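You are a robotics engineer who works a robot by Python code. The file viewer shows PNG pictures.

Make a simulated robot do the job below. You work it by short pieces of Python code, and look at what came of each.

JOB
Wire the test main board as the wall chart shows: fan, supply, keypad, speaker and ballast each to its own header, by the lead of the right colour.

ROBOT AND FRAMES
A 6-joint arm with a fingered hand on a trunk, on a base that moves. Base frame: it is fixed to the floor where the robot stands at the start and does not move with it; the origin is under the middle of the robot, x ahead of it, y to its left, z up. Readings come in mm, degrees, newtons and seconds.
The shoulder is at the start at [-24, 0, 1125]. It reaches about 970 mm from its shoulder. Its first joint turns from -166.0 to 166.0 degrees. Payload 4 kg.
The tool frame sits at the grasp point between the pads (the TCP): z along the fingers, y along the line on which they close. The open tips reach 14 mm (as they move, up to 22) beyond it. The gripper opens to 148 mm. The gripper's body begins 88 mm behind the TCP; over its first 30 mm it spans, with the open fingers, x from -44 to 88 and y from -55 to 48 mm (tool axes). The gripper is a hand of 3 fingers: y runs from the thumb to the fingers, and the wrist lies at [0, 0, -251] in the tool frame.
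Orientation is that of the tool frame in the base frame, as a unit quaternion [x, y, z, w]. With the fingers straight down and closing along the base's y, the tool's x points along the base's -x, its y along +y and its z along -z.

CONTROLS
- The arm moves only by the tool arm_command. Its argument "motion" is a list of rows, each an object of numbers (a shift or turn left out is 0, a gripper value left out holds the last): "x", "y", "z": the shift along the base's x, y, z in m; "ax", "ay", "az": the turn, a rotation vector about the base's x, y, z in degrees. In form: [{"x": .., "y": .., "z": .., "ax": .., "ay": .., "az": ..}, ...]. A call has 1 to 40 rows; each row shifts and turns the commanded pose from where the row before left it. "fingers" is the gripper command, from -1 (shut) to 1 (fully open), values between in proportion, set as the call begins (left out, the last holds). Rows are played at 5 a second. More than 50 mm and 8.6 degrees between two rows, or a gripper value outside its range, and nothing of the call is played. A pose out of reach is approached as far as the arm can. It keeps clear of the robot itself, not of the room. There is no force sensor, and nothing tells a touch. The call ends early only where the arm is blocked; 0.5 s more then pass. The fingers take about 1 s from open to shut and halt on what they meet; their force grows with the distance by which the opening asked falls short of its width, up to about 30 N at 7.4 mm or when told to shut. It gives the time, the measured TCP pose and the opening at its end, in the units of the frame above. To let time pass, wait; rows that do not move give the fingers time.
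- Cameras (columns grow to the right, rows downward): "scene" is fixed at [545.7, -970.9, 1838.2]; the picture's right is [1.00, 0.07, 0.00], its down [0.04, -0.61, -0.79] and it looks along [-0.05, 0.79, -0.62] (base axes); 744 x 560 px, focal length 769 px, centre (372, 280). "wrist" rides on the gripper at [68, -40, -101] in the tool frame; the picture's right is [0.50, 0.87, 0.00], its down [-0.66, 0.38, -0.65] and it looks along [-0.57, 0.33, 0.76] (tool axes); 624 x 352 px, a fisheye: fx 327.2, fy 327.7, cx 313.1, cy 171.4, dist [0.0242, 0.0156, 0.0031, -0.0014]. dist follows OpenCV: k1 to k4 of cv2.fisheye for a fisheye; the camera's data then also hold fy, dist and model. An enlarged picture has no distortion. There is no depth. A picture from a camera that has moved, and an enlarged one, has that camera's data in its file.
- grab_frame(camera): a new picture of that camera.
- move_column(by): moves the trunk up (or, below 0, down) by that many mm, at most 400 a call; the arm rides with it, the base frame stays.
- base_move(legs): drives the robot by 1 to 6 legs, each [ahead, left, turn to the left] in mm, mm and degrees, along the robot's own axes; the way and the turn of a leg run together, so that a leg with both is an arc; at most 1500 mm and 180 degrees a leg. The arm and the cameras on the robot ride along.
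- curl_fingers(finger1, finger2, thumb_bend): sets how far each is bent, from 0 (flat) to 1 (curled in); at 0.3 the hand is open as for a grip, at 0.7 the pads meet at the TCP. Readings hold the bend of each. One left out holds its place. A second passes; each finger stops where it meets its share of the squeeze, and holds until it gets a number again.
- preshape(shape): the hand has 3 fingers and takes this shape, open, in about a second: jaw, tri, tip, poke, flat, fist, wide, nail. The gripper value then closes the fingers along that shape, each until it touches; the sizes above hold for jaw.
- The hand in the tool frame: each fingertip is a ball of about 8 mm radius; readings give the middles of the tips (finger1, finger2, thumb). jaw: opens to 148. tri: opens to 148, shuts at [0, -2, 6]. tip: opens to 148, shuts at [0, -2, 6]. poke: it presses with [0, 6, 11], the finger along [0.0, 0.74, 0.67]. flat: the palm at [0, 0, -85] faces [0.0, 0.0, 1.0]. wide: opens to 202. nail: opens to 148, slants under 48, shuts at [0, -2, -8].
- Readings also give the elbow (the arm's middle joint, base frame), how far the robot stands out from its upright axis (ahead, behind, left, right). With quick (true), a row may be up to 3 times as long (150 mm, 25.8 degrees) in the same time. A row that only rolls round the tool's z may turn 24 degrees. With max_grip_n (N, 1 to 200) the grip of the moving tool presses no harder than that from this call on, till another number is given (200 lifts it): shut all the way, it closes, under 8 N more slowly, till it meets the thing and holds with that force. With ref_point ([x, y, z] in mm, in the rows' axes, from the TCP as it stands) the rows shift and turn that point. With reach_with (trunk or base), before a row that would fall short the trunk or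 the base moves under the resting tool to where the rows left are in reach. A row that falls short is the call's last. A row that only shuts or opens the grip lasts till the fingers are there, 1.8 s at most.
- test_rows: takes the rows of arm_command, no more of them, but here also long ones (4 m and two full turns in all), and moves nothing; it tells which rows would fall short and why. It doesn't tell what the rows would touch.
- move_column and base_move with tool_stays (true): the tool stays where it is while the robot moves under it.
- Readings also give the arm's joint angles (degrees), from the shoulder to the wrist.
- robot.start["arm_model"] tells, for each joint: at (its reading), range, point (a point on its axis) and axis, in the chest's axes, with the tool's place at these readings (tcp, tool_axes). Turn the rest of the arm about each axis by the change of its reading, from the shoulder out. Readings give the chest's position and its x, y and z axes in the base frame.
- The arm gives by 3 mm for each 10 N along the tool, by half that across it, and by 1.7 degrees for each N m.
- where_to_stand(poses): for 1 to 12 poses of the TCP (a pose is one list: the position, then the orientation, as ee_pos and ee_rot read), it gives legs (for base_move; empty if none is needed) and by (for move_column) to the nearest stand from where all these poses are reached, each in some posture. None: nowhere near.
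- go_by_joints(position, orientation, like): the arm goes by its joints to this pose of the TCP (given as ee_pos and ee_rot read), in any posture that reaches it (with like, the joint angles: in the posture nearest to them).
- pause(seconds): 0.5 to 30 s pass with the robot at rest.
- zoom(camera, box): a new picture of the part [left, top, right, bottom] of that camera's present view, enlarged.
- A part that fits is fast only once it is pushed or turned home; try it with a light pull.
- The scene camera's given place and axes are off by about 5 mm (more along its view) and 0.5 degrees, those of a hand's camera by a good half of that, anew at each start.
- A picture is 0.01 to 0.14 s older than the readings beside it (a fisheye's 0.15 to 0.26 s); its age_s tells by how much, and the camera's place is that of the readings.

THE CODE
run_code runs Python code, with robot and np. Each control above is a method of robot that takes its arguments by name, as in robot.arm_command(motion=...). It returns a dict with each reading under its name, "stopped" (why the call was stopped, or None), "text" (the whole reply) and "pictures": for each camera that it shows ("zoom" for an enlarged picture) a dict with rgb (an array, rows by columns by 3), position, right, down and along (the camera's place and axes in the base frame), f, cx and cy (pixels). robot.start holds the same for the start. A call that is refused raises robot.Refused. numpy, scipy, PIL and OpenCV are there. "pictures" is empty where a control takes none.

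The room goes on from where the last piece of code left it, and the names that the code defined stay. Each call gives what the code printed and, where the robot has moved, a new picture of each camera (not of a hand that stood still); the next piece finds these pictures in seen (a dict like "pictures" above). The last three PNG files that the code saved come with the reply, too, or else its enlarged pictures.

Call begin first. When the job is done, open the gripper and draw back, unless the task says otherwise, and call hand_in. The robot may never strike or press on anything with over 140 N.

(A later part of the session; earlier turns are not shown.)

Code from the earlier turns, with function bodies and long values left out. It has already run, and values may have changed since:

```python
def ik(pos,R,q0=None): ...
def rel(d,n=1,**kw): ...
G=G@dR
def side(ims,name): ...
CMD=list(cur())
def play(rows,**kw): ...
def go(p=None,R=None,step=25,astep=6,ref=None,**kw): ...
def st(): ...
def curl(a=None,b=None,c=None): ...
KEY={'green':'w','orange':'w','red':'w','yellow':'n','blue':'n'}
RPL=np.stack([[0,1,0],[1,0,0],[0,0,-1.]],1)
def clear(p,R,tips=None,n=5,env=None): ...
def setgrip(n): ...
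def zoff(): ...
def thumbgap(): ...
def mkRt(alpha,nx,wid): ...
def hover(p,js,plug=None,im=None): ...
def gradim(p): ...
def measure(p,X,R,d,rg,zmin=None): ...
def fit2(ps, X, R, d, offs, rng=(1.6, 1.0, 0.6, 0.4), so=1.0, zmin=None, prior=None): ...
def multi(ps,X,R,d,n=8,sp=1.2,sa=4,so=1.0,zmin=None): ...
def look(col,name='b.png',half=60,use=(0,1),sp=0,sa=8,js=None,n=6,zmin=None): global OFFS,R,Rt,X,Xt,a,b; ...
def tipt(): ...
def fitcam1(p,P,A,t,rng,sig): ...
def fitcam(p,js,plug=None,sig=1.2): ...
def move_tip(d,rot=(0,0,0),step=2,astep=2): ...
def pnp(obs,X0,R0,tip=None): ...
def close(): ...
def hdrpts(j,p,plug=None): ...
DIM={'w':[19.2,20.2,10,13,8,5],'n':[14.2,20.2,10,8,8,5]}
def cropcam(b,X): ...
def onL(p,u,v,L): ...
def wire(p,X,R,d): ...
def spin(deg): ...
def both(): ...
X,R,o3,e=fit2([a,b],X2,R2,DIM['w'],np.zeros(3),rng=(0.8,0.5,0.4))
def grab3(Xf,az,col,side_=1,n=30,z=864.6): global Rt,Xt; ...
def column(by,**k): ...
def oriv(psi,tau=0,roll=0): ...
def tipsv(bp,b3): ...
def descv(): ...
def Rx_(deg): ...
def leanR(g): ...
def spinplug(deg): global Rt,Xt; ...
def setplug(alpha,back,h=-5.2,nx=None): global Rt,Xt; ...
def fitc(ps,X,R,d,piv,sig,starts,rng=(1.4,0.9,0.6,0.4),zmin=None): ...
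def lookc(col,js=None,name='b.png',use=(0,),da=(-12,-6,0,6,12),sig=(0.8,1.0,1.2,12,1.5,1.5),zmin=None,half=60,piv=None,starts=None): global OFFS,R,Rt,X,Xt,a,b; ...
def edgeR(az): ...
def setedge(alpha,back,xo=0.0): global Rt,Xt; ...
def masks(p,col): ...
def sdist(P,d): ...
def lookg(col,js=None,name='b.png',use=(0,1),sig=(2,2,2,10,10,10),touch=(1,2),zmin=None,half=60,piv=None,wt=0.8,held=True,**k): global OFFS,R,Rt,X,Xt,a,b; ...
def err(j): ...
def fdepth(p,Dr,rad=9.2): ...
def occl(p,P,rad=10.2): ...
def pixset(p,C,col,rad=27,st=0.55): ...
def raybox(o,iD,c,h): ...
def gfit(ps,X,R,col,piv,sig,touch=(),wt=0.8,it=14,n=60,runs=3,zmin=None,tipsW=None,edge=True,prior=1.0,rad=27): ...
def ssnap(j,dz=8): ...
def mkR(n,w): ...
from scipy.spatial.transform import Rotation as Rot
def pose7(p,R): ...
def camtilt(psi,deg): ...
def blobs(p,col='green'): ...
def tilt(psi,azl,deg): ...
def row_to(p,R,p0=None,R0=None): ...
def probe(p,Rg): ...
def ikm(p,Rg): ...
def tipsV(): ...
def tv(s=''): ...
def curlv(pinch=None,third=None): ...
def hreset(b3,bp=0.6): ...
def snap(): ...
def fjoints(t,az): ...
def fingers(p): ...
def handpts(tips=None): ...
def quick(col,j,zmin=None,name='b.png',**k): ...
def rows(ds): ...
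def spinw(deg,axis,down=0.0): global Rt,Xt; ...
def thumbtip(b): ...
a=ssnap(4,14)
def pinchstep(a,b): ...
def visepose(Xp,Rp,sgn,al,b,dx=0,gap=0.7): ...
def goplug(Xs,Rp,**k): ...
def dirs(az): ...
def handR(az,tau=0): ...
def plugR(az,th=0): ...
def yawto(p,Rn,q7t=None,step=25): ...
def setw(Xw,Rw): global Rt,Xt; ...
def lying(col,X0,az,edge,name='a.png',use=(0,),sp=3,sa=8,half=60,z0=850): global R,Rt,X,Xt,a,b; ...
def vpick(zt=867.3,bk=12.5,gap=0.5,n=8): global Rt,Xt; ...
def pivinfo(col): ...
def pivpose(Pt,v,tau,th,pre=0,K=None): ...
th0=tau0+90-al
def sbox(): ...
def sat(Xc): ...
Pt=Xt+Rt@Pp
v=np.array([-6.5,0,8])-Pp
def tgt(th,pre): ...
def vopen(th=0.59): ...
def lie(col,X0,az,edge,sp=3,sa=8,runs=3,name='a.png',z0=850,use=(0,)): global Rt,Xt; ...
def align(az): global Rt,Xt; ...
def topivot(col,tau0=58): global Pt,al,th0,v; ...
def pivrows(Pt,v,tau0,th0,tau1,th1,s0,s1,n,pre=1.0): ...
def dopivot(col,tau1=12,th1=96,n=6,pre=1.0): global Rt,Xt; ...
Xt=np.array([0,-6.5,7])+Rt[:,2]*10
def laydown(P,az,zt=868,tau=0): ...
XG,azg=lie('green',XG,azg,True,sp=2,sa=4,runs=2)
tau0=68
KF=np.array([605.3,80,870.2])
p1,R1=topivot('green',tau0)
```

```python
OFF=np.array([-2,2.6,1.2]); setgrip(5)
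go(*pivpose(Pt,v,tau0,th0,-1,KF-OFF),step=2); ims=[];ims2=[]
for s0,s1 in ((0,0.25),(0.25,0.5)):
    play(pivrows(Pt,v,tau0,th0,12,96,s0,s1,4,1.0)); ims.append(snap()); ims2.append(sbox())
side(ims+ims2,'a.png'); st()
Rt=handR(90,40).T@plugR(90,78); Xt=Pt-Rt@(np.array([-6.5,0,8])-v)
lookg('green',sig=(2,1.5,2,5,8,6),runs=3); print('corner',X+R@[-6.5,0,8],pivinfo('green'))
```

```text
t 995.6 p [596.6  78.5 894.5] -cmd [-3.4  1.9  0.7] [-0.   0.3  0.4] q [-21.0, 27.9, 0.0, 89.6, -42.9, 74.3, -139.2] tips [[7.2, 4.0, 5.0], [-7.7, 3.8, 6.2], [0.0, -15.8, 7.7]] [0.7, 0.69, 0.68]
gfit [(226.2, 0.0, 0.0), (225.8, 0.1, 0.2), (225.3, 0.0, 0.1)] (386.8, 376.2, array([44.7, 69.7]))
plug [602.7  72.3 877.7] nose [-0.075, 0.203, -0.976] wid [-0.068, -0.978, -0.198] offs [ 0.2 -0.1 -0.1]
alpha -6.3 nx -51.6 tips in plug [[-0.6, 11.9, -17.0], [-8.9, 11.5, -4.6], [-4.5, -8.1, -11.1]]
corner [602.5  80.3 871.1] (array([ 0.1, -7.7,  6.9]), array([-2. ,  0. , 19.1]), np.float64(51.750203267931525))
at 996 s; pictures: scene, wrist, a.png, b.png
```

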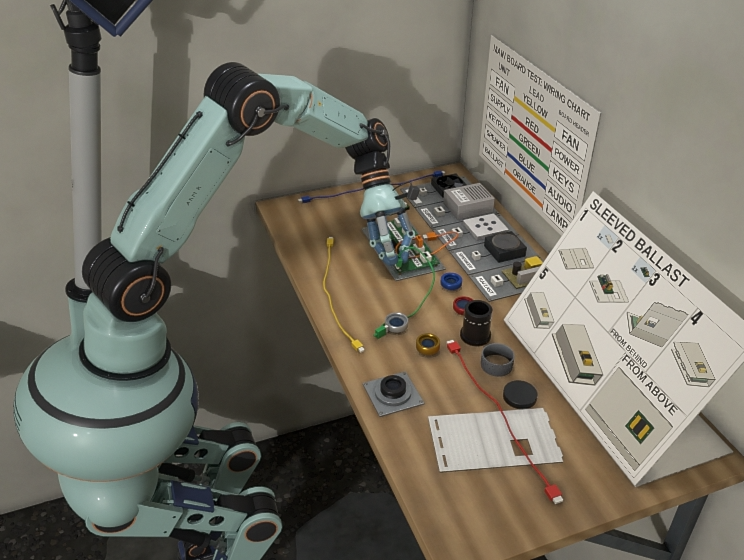

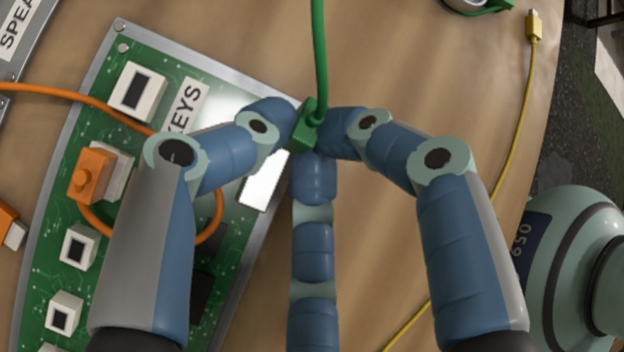

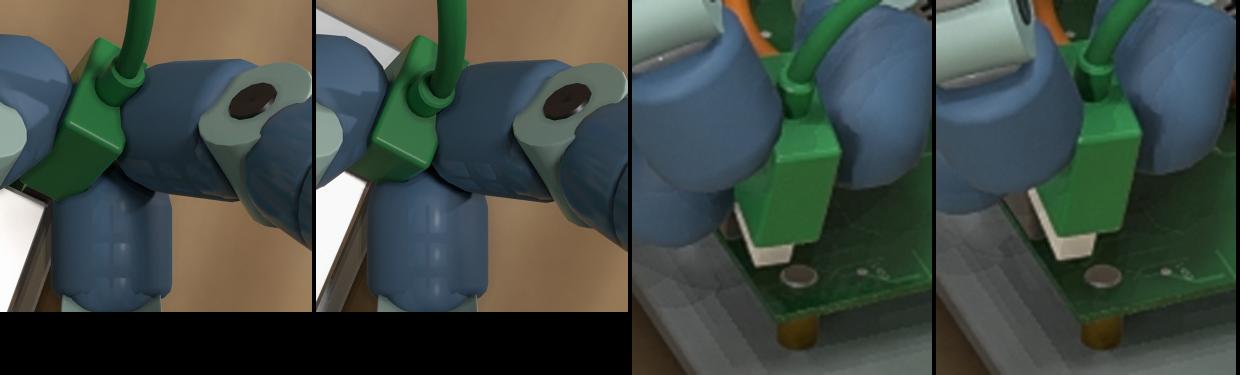

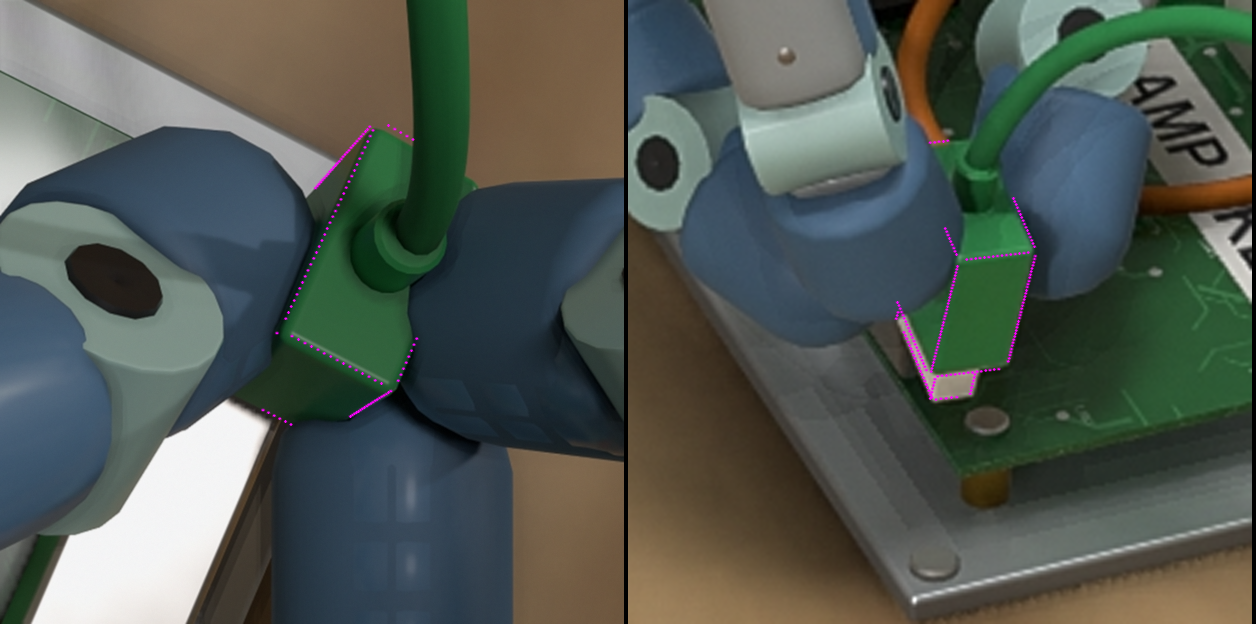

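```python
go(CMD[0]-dirs(90)[0]*5,None); rel([-2,0,22],3)
lookg('green',sig=(1.5,1.5,1.5,4,5,4),runs=2); Pt,v,al=pivinfo('green'); print(Pt,v,al)
for az in (50,60,70,80):
    Rh=handR(az,al-90); Pw=np.array([606,84,875.2+8.3]); p=Pw-Rh@Pt
    print(az,ikm(p,Rh),clear(p,Rh,n=4))
```

```text
gfit [(233.2, 0.0, 0.0), (230.2, 0.3, 1.1)] (414.5, 400.8, array([48.3, 67.3]))
plug [600.6  67.2 899.8] nose [-0.088, 0.216, -0.972] wid [-0.067, -0.975, -0.211] offs [-0.5  0.3  0.2]
alpha -7.6 nx -52.3 tips in plug [[-0.3, 12.0, -16.9], [-8.5, 11.4, -4.4], [-4.0, -8.1, -11.2]]
[ 0.2 -7.7  6.8] [-2.5  0.  19.2] 52.503289150606285
50 [[11.0, 13.0, 0.0, 117.0, 64.0, 39.0, 157.0]] [('f3.0', 'usb', -0.8), ('f1.0', 'usb', 0.9), ('f2.0', 'usb', 5.1), ('f1.0', 'pcb', 10.6)]
60 [[13.0, 15.0, 0.0, 112.0, 58.0, 46.0, 154.0]] [('f3.0', 'usb', -0.8), ('f1.0', 'usb', 1.0), ('f2.0', 'usb', 5.2), ('f1.0', 'pcb', 10.7)]
70 [[14.0, 19.0, 0.0, 106.0, 53.0, 54.0, 150.0]] [('f3.0', 'usb', -0.8), ('f1.0', 'usb', 0.9), ('f2.0', 'usb', 5.4), ('f1.0', 'pcb', 10.6)]
80 [[14.0, 22.0, 0.0, 100.0, 48.0, 61.0, 147.0]] [('f3.0', 'usb', -0.8), ('f1.0', 'usb', 0.4), ('f2.0', 'usb', 5.9), ('f1.0', 'pcb', 10.4)]
at 997 s; pictures: scene, wrist, b.png
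```

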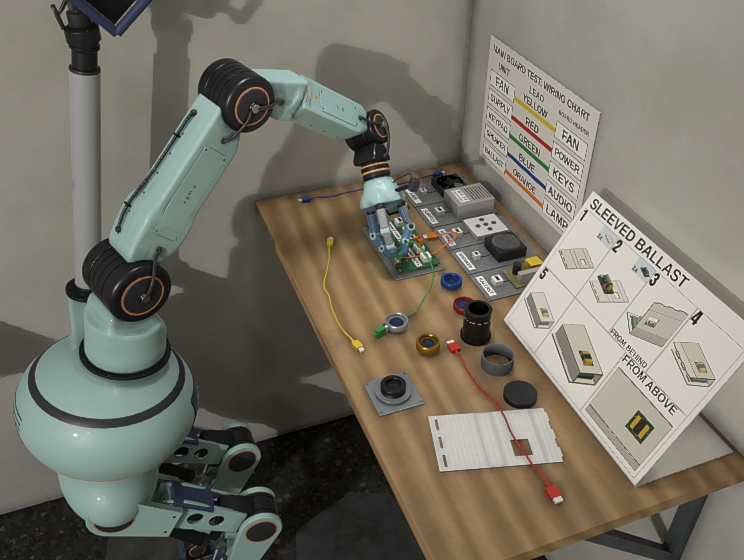

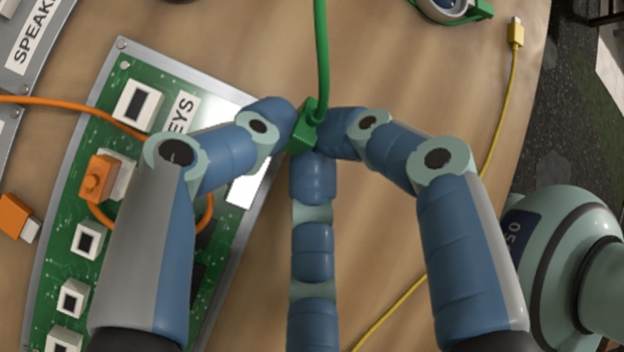

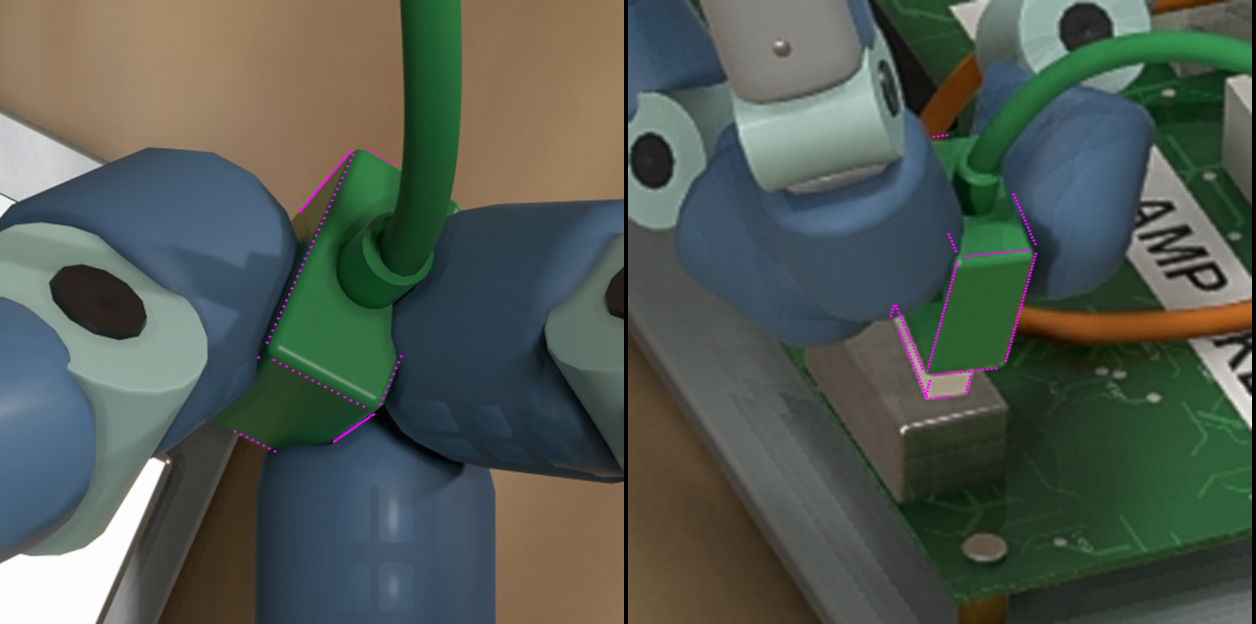

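```python
KE=np.array([607.5,108.8,875.2])
def pushback(col,tx=1.5,over=2.0,tau=8):
    global Xt,Rt,Pt,v,al
    Pt,v,al=pivinfo(col); hw=DIM[KEY[col]][0]/2; Tx=-DIM[KEY[col]][3]/2-v[0]
    th=tau+90-al; Rp=plugR(90,th); Rh=handR(90,tau)
    def P(d): return KE-OFF-Rp[:,0]*d
    d0=hw-Tx; print('th',th,'Tx',Tx,ikm(P(d0)-Rh@Pt,Rh),clear(P(hw-tx)+OFF-Rh@Pt,Rh,n=3))
    go(P(d0+4)+[0,0,16],Rh,ref=Pt,step=8,astep=5); go(P(d0+3),Rh,ref=Pt,step=4); ims=[sat(KE+[0,0,8]),snap()]
    go(P(hw-tx-over),Rh,ref=Pt,step=2); ims+=[sat(KE+[0,0,8]),snap()]
    go(P(d0+2),Rh,ref=Pt,step=4); rel([0,0,14],2); side(ims,'a.png')
    Xt=Xt-Rt[:,0]*(tx-Tx)
    lookg(col,sig=(2,1.5,1.5,4,6,5),runs=3); Pt,v,al=pivinfo(col); print(Pt,v,al)
pushback('green')
```

```text
th 45.496710849393715 Tx -4.035820099157966 [[-12.0, 21.0, 0.0, 92.0, -12.0, 58.0, -162.0]] [('f3.0', 'usb', -0.0), ('f1.0', 'usb', 1.1), ('f2.0', 'usb', 7.5)]
gfit [(149.1, 0.0, 0.0), (146.2, 0.1, 0.2), (144.5, 0.2, 0.6)] (220.7, 218.7, array([62.3, 21.7]))
plug [606.1 129.2 892.2] nose [-0.056, 0.684, -0.728] wid [-0.057, -0.73, -0.681] offs [ 0.1 -0.2 -0.2]
alpha -4.4 nx -51.2 tips in plug [[5.5, 12.2, -18.0], [-4.4, 12.0, -4.4], [2.2, -6.8, -11.2]]
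[-0.1 -8.   7.6] [-8.7  0.  19.2] 51.29760473692638
at 1003 s; pictures: scene, wrist, a.png, b.png
```

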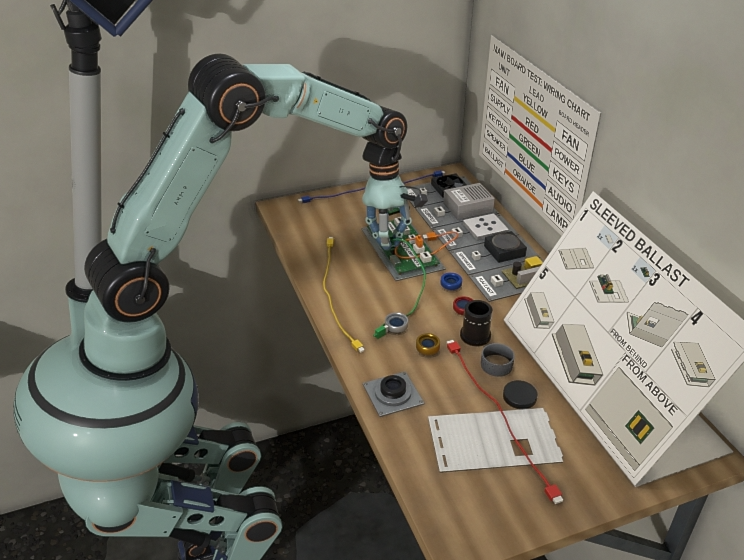

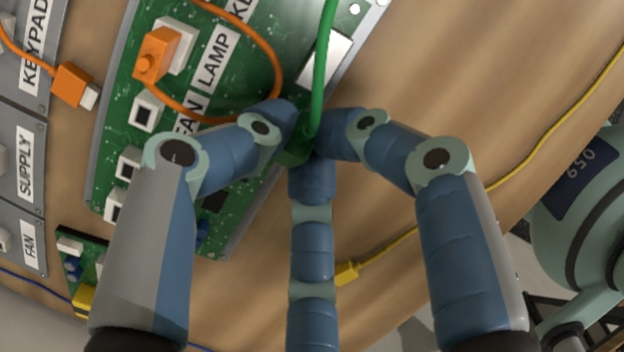

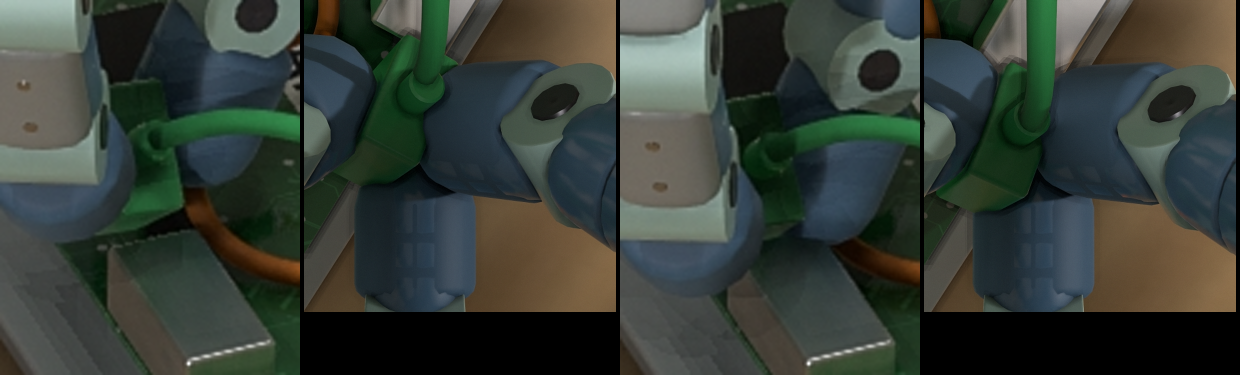

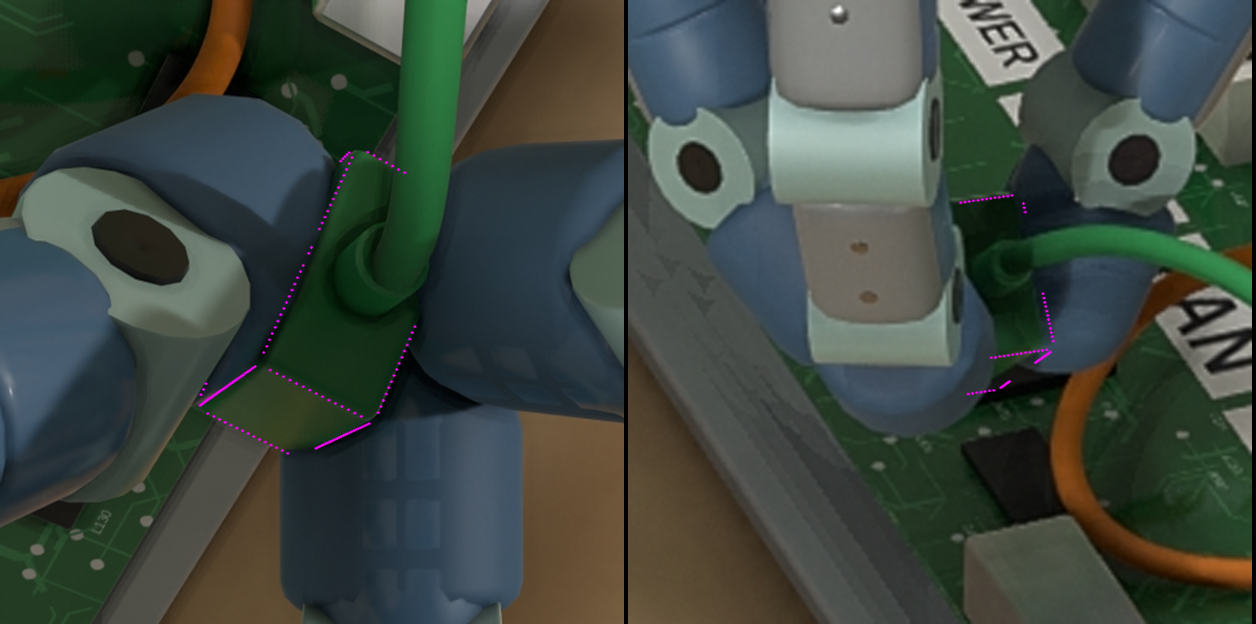

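```python
def pivot2(col,th0_=77,tau1=12,th1=97,n=4,pre=1.2,approach=True):
    global Xt,Rt,Pt,v,al,tau0,th0
    Pt,v,al=pivinfo(col); th0=th0_; tau0=th0-90+al; tw=DIM[KEY[col]][3]
    p1,R1=pivpose(Pt,v,tau0,th0,-5,KF-OFF)
    if approach: go(p1+[-3,0,22],R1,step=10,astep=5)
    go(p1,R1,step=5); go(*pivpose(Pt,v,tau0,th0,-1,KF-OFF),step=2); ims=[sbox()]
    rw=pivrows(Pt,v,tau0,th0,tau1,th1,0,1,n,pre)
    play(rw+[{}]+rows([[0,-5,0]])); ims+=[sbox(),snap()]; side(ims,'a.png'); rel([0,0,16],2)
    Rt=handR(90,tau1).T@plugR(90,th1-3); Xt=Pt-Rt@(np.array([-tw/2,0,8])-v+[-2,0,0])
    lookg(col,sig=(2,1.5,2,5,7,6),runs=3); Pt,v,al=pivinfo(col); print(Pt,v,al); st()
KF=np.array([606.3,80,870.2]); pivot2('green')
```

```text
gfit [(150.0, 0.0, 0.0), (146.6, 1.3, 3.3), (146.6, 1.2, 3.3)] (279.1, 256.9, array([30.8, 45.5]))
plug [604.   70.4 895.6] nose [-0.095, -0.068, -0.993] wid [-0.137, -0.987, 0.08] offs [-0.2 -0.1 -0.2]
alpha -5.6 nx -8.3 tips in plug [[10.4, 11.5, -13.0], [-5.3, 13.2, -10.5], [0.3, -6.1, -11.0]]
[-0.9 -8.8  7.5] [-6.8  0.  19. ] 8.311841081317063
t 1009.5 p [596.8  70.9 913.5] -cmd [-3.5  2.1  0.9] [-0.2 -0.1  0.6] q [-8.9, 18.1, 0.0, 92.5, -15.8, 60.7, -164.1] tips [[7.7, 3.8, 5.4], [-8.3, 3.4, 5.7], [-0.1, -14.8, 8.2]] [0.7, 0.69, 0.68]
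at 1010 s; pictures: scene, wrist, a.png, b.png
```

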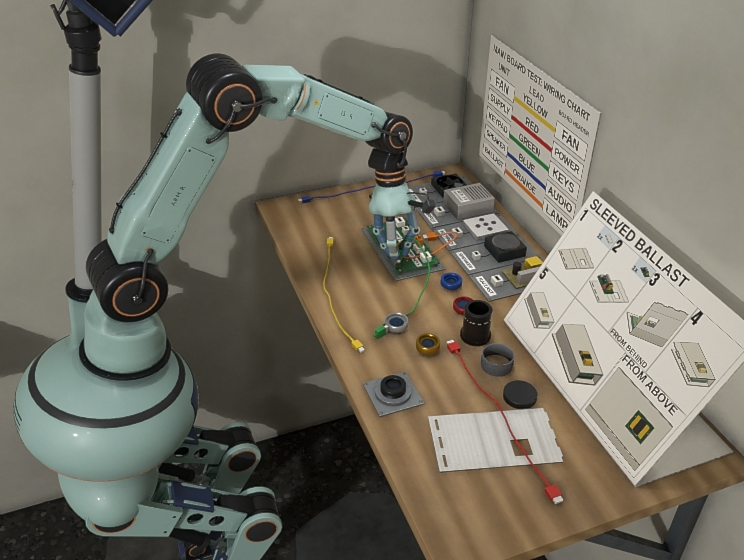

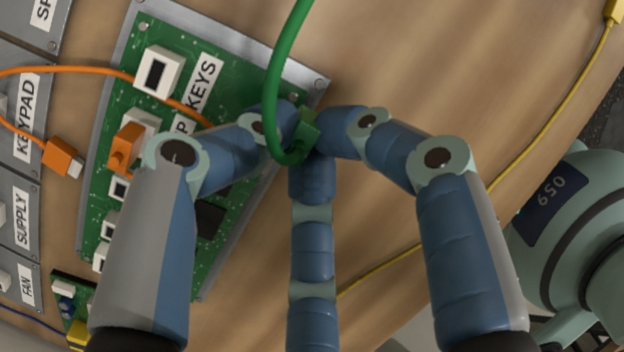

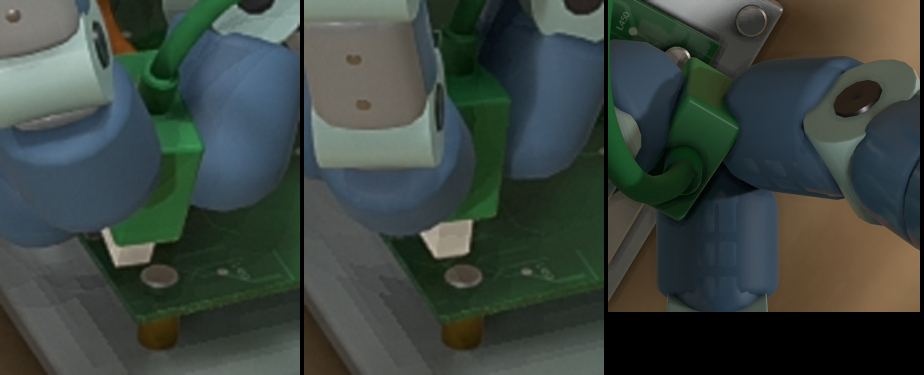

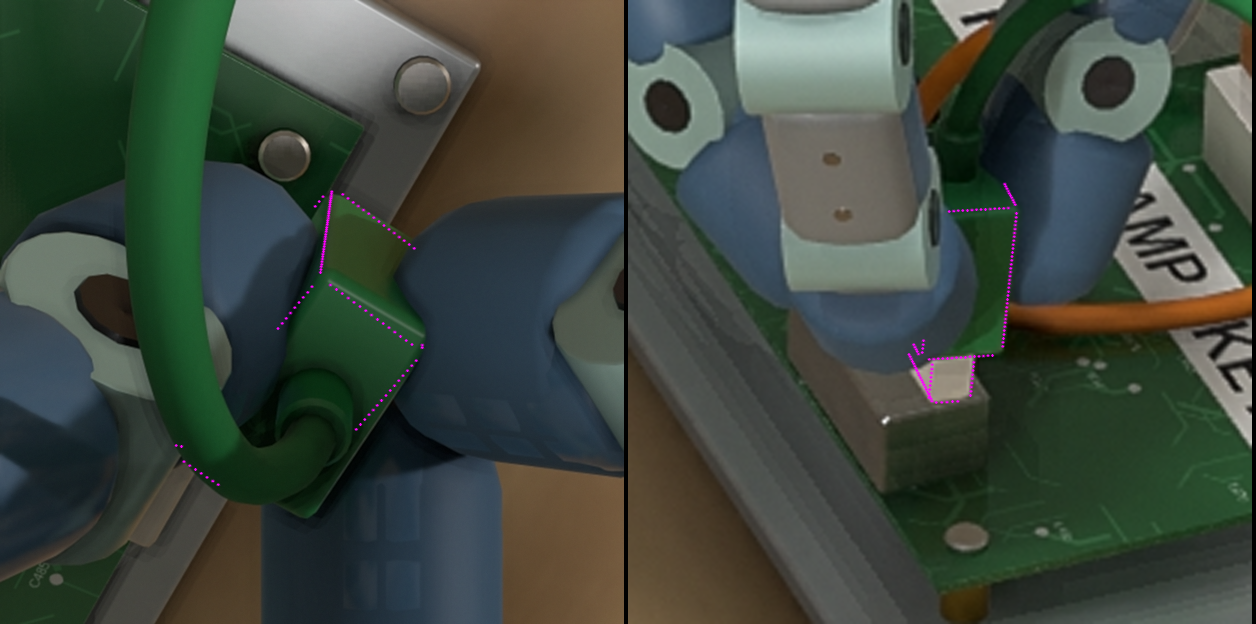

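```python
setgrip(20); curl(None,None,0.75); st()
Rt=Rot.from_euler('y',-8,degrees=True).as_matrix(); Xt=np.array([0,-4.5,7.5])+Rt[:,2]*11
lookg('green',sig=(1.5,1.5,1.5,4,4,4),runs=3); print(pivinfo('green'))
RP2=RPL@np.diag([-1,-1,1.])
for RP in (RPL,RP2):
    Rh=RP@Rt.T; p=G[4]-Rh@Xt; print(ikm(p,Rh),ik(p,Rh),clear(p,Rh,n=5))
```

```text
t 1011.2 p [596.7  70.7 913.3] -cmd [-3.6  1.9  0.7] [-0.2 -0.1  0.6] q [-8.9, 18.1, 0.0, 92.5, -15.9, 60.8, -164.1] tips [[7.3, 7.0, 5.4], [-9.2, 6.5, 6.6], [0.3, -9.7, 5.7]] [0.69, 0.68, 0.69]
gfit [(105.8, 0.0, 0.0), (104.1, 0.4, 0.5), (104.1, 0.7, 1.7)] (188.0, 177.6, array([10.6, 42.7]))
plug [599.7  67.  897.6] nose [0.063, -0.209, -0.976] wid [-0.096, -0.975, 0.203] offs [ 0.1 -0.3 -0.3]
alpha 3.4 nx -0.0 tips in plug [[7.6, 9.1, -11.9], [-8.9, 10.4, -10.7], [-1.1, -6.7, -10.6]]
(array([-0.4, -3. ,  6.1]), array([-5.4,  0. , 18.6]), np.float64(0.02539339676684083))
[[-3.0, 28.0, 0.0, 78.0, -1.0, 59.0, -3.0]] (array([-3.4, 27.6,  0. , 78.4, -0.5, 59.3, -2.8]), np.True_) [('f1.1', 'p3', 1.5), ('f1.0', 'p3', 2.1), ('f3.0', 'h4', 2.1), ('f2.0', 'h4', 2.3), ('f1.0', 'h4', 3.4)]
[] (array([  -3.7,   31.7,    0. ,   71. ,   -1. ,   69.5, -182.4]), False) [('f3.0', 'h4', 2.1), ('f2.0', 'h4', 2.3), ('f1.0', 'h4', 3.4), ('f2.0', 'p3', 4.9), ('f2.1', 'p3', 5.5)]
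at 1011 s; pictures: scene, wrist, b.png
```

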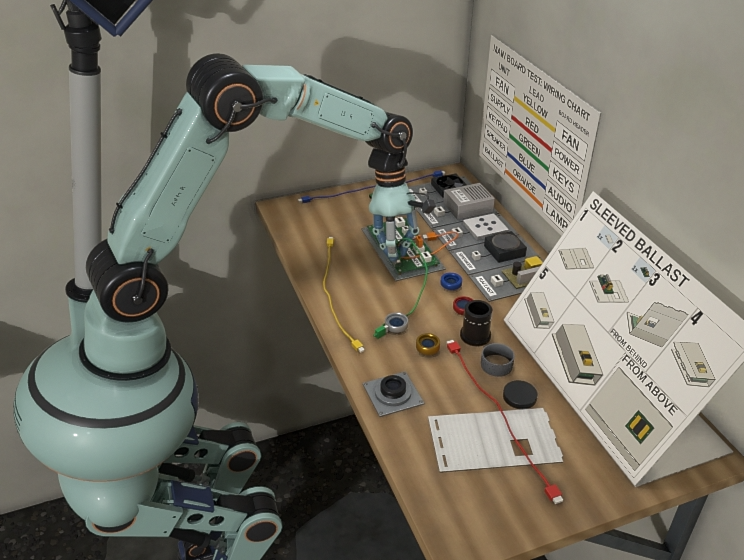

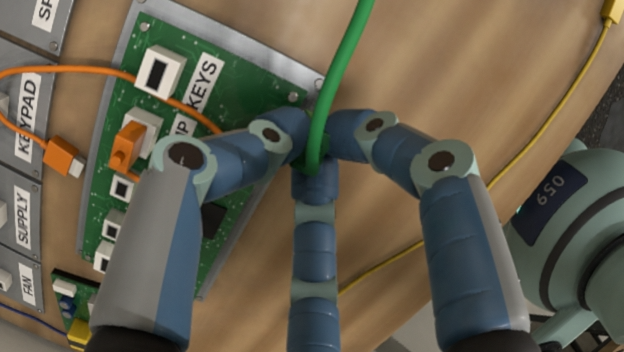

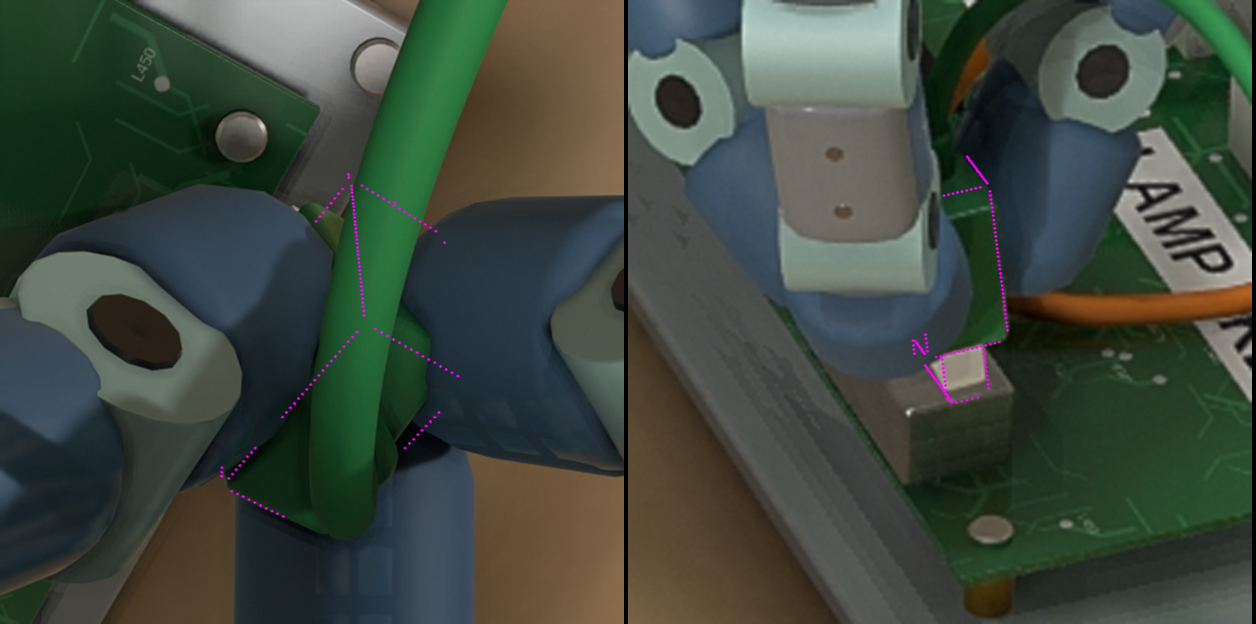

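```python
setgrip(10); st()
Rt=Rot.from_euler('z',15,degrees=True).as_matrix()@Rot.from_euler('y',-8,degrees=True).as_matrix(); Xt=np.array([-2,-3.5,7])+Rt[:,2]*11
lookg('green',sig=(2,1.5,1.5,5,5,8),runs=4); print(pivinfo('green'),Rt)
```

```text
t 1011.9 p [596.7  70.7 913.3] -cmd [-3.6  1.9  0.7] [-0.2 -0.1  0.6] q [-8.9, 18.1, 0.0, 92.5, -15.9, 60.7, -164.1] tips [[9.5, 10.1, 7.5], [-9.2, 9.5, 6.7], [-0.2, -7.8, 5.4]] [0.67, 0.67, 0.69]
gfit [(109.6, 0.0, 0.0), (109.0, 0.2, 0.8), (106.1, 1.8, 5.9), (105.4, 2.3, 7.7)] (193.8, 188.4, array([ 7.4, 46.3]))
plug [597.9  68.6 899.6] nose [0.171, 0.005, -0.985] wid [-0.006, -1.0, -0.006] offs [ 0.3 -0.6 -0.6]
alpha 10.0 nx -12.2 tips in plug [[8.4, 10.0, -10.7], [-10.1, 10.2, -7.4], [-1.8, -7.5, -7.7]]
(array([-0.6, -0.4,  6.6]), array([-4.7,  0. , 15.7]), np.float64(12.372219844282052)) [[ 1.  -0.1 -0.2]
 [ 0.   1.  -0.2]
 [ 0.2  0.2  1. ]]
at 1012 s; pictures: scene, wrist, b.png
```

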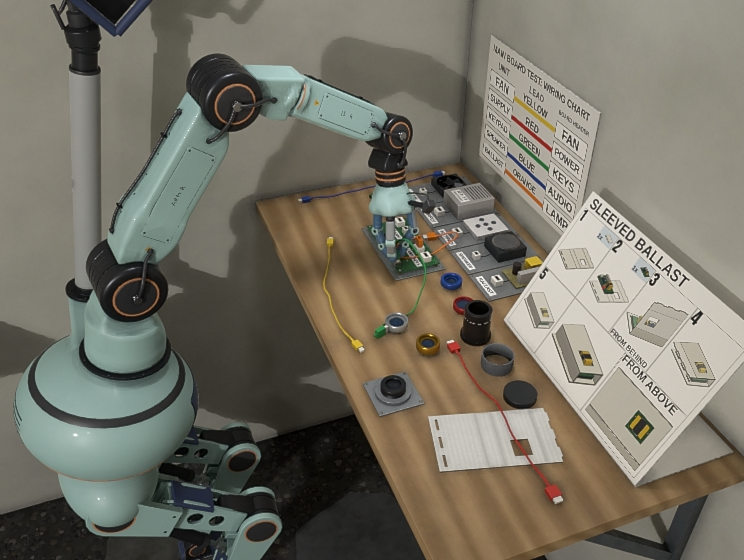

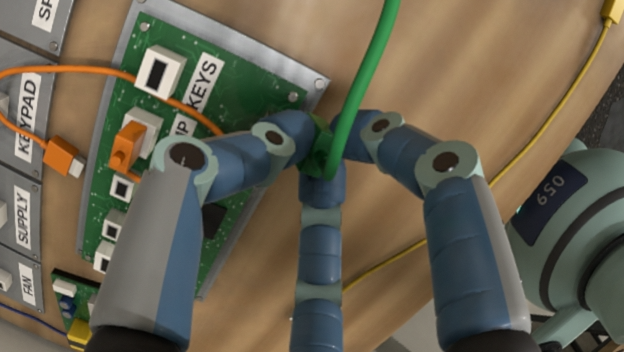

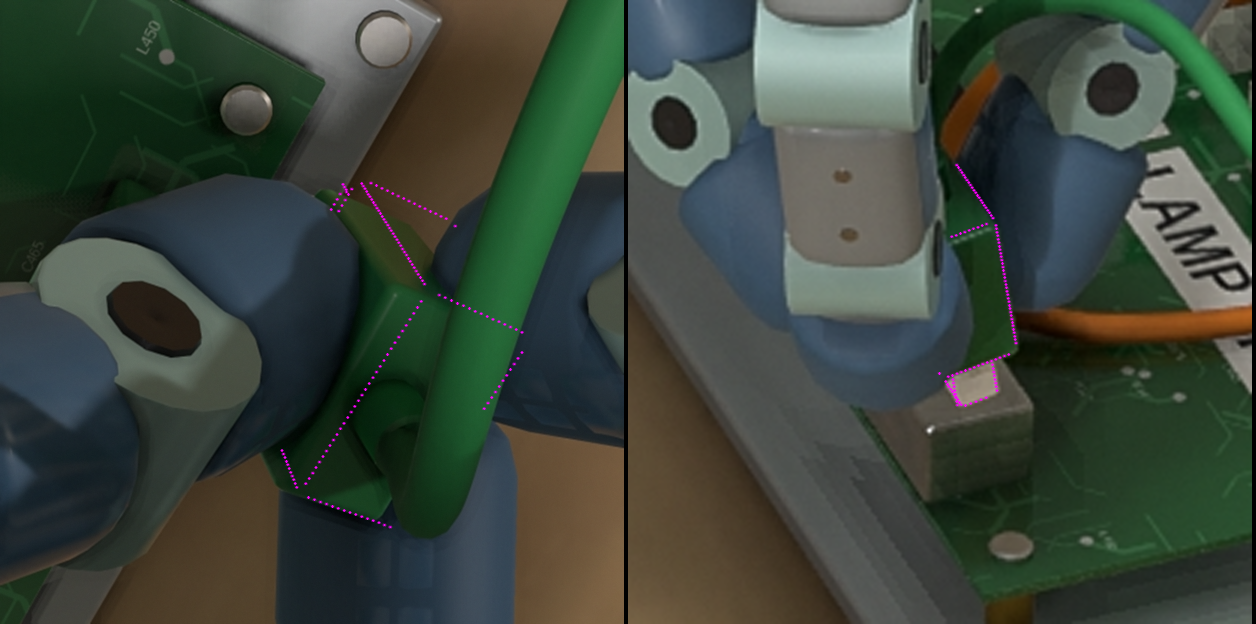

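```python
setgrip(20); curl(0.69,0.69,0.675); st()
rel([0,0,22],3)
Rt=Rot.from_euler('y',-10,degrees=True).as_matrix(); Xt=np.array([0,-4,7.0])+Rt[:,2]*10
Rh=RPL@Rt.T; p=G[4]+[0,0,42]-Rh@Xt
yawto(p,Rh,step=10); st()
goplug(G[4]+[0,0,24],RPL,step=6)
lookg('green',js=[4],sig=(2,2,2,5,5,5),runs=4); print(pivinfo('green'))
```

```text
t 1014.0 p [596.7  70.7 913.3] -cmd [-3.6  1.9  0.7] [-0.2 -0.1  0.6] q [-8.9, 18.1, 0.0, 92.5, -15.9, 60.7, -164.1] tips [[9.2, 12.0, 7.3], [-8.8, 10.4, 6.2], [0.3, -8.9, 4.8]] [0.66, 0.67, 0.68]
t 1020.9 p [673.8  83.3 938.2] -cmd [-2.8  1.7  1.9] [0.1 0.1 0.4] q [0.8, 27.8, 0.0, 70.8, 10.9, 70.8, -5.1] tips [[9.6, 5.4, 6.8], [-9.3, 5.5, 6.2], [-0.5, -7.2, 4.6]] [0.68, 0.68, 0.69]
camfix [ 1.  -0.2  0.1] 85.2
gfit [(92.1, 0.0, 0.0), (89.2, 1.8, 5.0), (87.8, 1.7, 4.2), (85.4, 1.3, 5.8)] (218.3, 218.6, array([13.3, 13.8]))
plug [674.4  81.  904.4] nose [0.076, 0.227, -0.971] wid [0.112, 0.966, 0.234] offs [-0.2  0.1 -0. ]
alpha -4.4 nx 2.9 tips in plug [[16.6, 5.6, -6.8], [-2.1, 8.1, -8.4], [5.2, -5.5, -10.5]]
tip-slot [ 2.4  0.  19.3] shoulder [ 1.8 -1.8 27. ] rot err [13.4 -3.6 -6.9]
(array([-1.2, -1.8,  4.2]), array([-11.7,   0. ,  18.5]), np.float64(-2.8701552816733877))
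at 1022 s; pictures: scene, wrist, b.png
```

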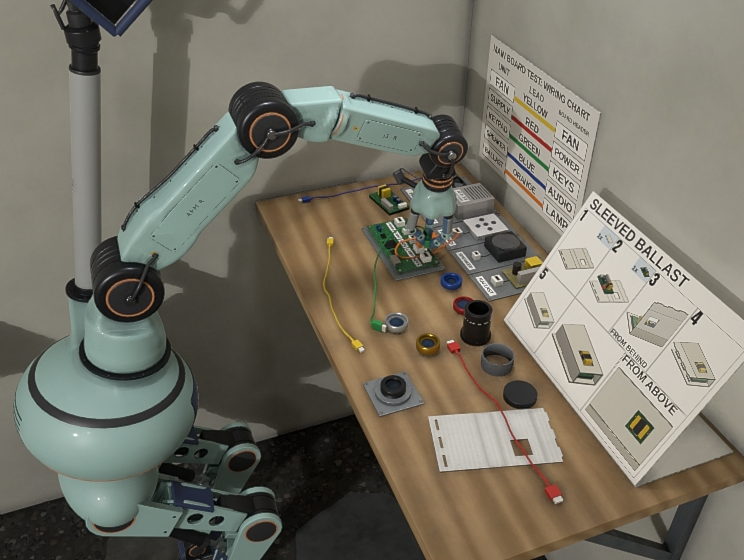

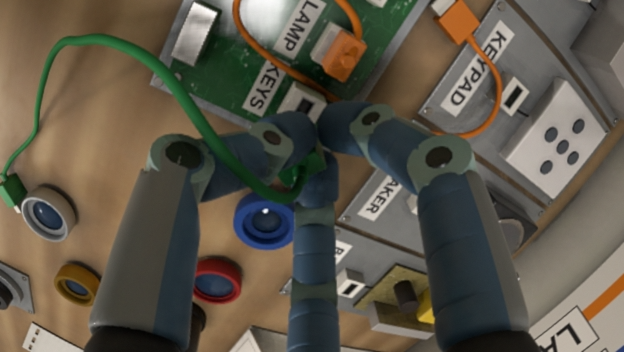

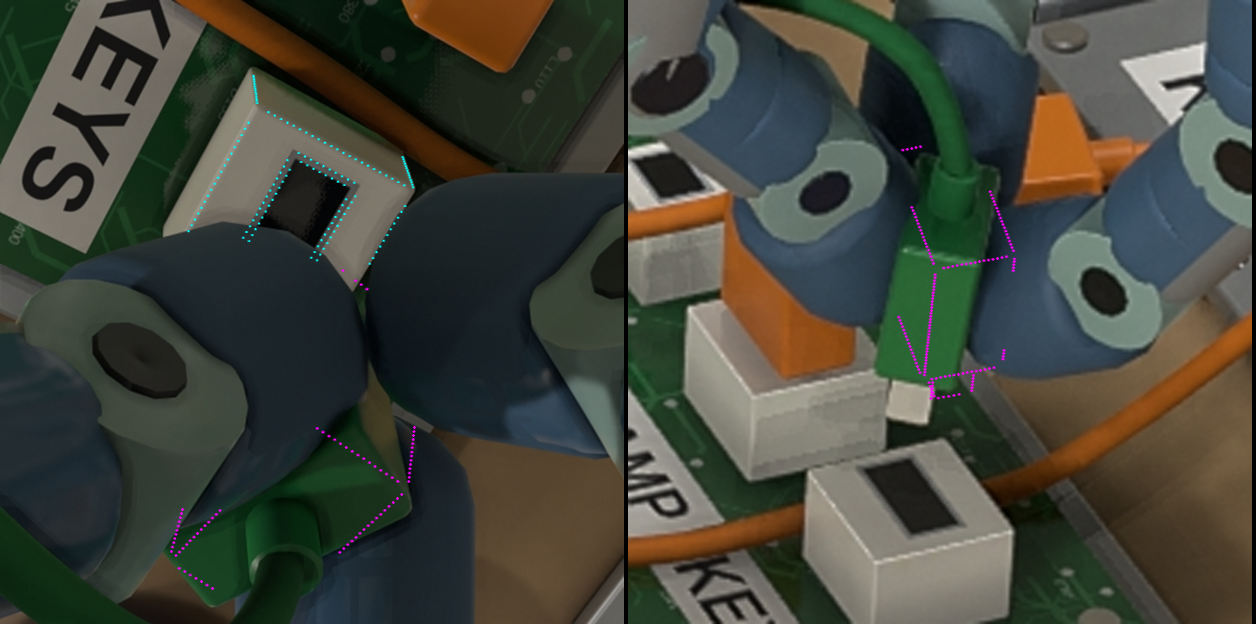

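```python
Rt=Rot.from_euler('z',35,degrees=True).as_matrix()@Rot.from_euler('y',0,degrees=True).as_matrix(); Xt=np.array([-6,-4.5,6.0])+Rt[:,2]*10
lookg('green',js=[4],sig=(2,2,2,6,8,8),runs=4); print(Xt,Rt)
```

```text
camfix [ 1.  -0.1  0.4] 110.3
gfit [(191.2, 0.0, 0.0), (190.7, 0.2, 0.5), (190.3, 0.1, 0.1), (190.2, 0.0, 0.1)] (279.3, 270.5, array([25.3, 87.2]))
plug [671.2  78.5 903.6] nose [-0.071, 0.097, -0.993] wid [0.537, 0.842, 0.044] offs [ 0.1 -0.   0. ]
alpha 4.1 nx -4.6 tips in plug [[19.7, -1.5, -11.0], [4.0, 8.9, -10.0], [4.2, -6.5, -11.4]]
tip-slot [-2.  -3.5 18.3] shoulder [-1.5 -4.3 26.2] rot err [  4.3   5.5 -32.3]
[-8.5 -4.9 15.6] [[ 0.8 -0.5 -0.1]
 [ 0.5  0.8 -0.1]
 [ 0.1  0.   1. ]]
at 1022 s; pictures: b.png
```

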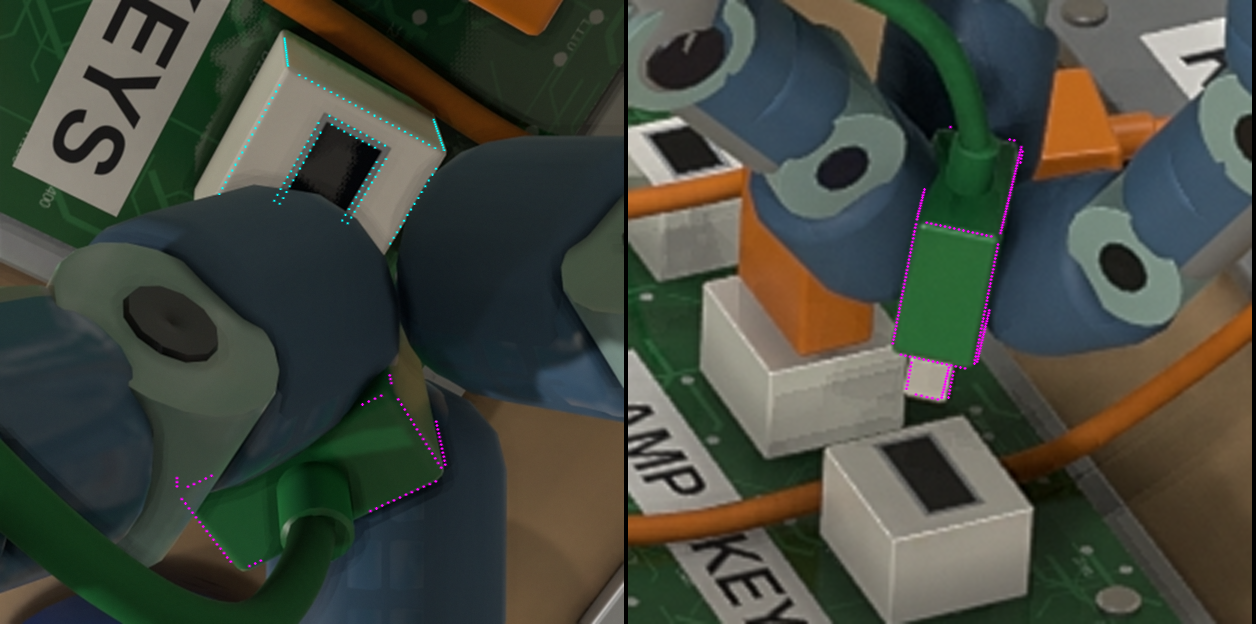

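```python
curl(0.36,None,None); st()
e,r=err(4); move_tip([-e[0],-e[1],10-e[2]],rot=-r,step=3,astep=4); print(clear(*CMD,n=4))
lookg('green',js=[4],sig=(2,1.5,2,5,8,6),runs=3); print(Xt,Rt); st()
```

```text
t 1023.2 p [674.5  85.  919.1] -cmd [-2.1  3.4  0.8] [ 0.2 -0.1  0.6] q [0.8, 28.7, 0.0, 72.3, 11.1, 68.3, -5.9] tips [[38.8, 21.4, 11.7], [-9.6, 5.5, 6.3], [0.4, -8.5, 4.1]] [0.5, 0.68, 0.69]
[('f1.0', 'p3', -1.9), ('f1.1', 'p3', 15.7), ('f1.0', 'h3', 16.4), ('f2.0', 'h4', 17.2)]
camfix [-0.3  0.7 -1.8] 70.6
gfit [(-45.1, 0.0, 0.0), (-70.9, 23.8, 97.7), (-75.3, 6.7, 21.8)] (-265.9, -265.0, array([ 7.9, 27.5]))
plug [677.5 118.3 889.5] nose [-0.258, 0.753, -0.606] wid [-0.314, 0.528, 0.789] offs [ 0.1 -0.   0.1]
alpha -12.7 nx 46.4 tips in plug [[23.1, -0.1, 7.5], [-6.0, -8.0, -34.1], [1.2, -23.4, -30.5]]
tip-slot [ 2.8 41.5  7.2] shoulder [ 4.9 35.5 12.1] rot err [52.9  5.4 24.3]
[17.8 19.1 24.5] [[ 0.7 -0.2  0.7]
 [ 0.1  1.   0.2]
 [-0.7 -0.   0.7]]
t 1025.5 p [671.1  89.7 912.1] -cmd [-1.3  1.3  2.4] [-0.2 -0.2  0.5] q [-1.8, 27.3, 0.0, 75.7, 5.8, 64.4, -34.3] tips [[38.7, 22.0, 12.5], [-9.6, 5.5, 6.3], [0.4, -8.5, 4.1]] [0.49, 0.68, 0.68]
at 1025 s; pictures: scene, wrist, b.png
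```

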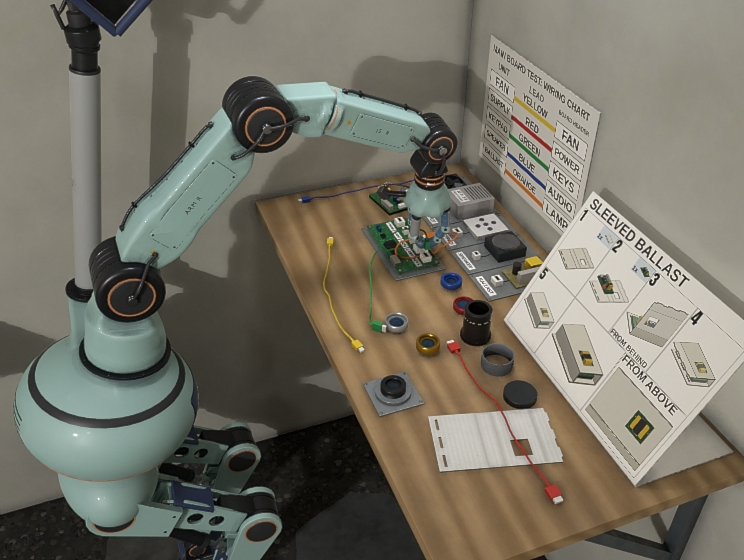

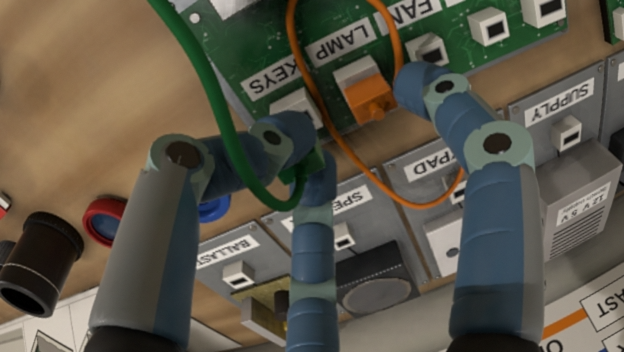

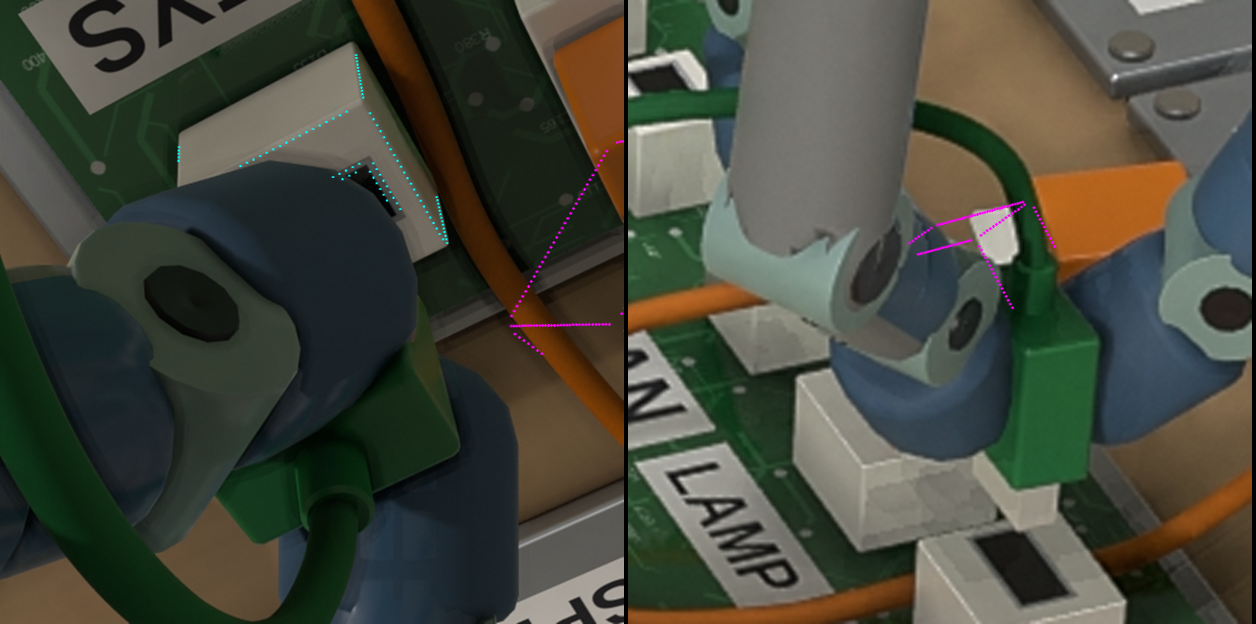

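```python
curl(0.34,None,None); PI=[2,1]
Rt=Rot.from_euler('z',32,degrees=True).as_matrix()@Rot.from_euler('yx',[-4,4],degrees=True).as_matrix(); Xt=np.array([-8.5,-4.9,15.6])
lookg('green',js=[4],sig=(1.5,1.5,1.5,4,5,4),runs=3); print(Xt,Rt); st(); print(clear(CMD[0]-[0,0,18],CMD[1],n=4))
```

```text
camfix [ 0.1  0.1 -0.6] 79.3
gfit [(185.2, 0.0, 0.0), (184.8, 0.2, 0.5), (184.3, 0.1, 0.1)] (259.8, 250.1, array([27.5, 83.3]))
plug [672.   82.8 895.6] nose [-0.033, -0.015, -0.999] wid [0.003, 1.0, -0.015] offs [-0.3  0.3  0.2]
alpha 6.1 nx -3.9 tips in plug [[80.6, -6.4, -17.2], [3.5, 8.1, -9.7], [4.1, -6.5, -10.8]]
tip-slot [-0.9 -0.1 10.2] shoulder [-0.7  0.  18.2] rot err [-0.9  1.9 -0.2]
[-8.  -4.6 14.7] [[ 0.8 -0.6 -0.1]
 [ 0.5  0.8 -0.1]
 [ 0.1  0.1  1. ]]
t 1026.4 p [671.3  89.8 911.7] -cmd [-1.1  1.5  2. ] [-0.2 -0.2  0.3] q [-1.8, 27.4, 0.0, 75.6, 5.9, 64.6, -34.1] tips [[63.7, 35.7, 6.5], [-8.9, 5.1, 5.9], [-0.3, -6.6, 4.1]] [0.35, 0.68, 0.69]
[('f2.0', 'h4', -0.4), ('f3.0', 'h4', 1.2), ('f1.0', 'h2', 6.8), ('f2.0', 'pcb', 14.0)]
at 1026 s; pictures: scene, wrist, b.png
```

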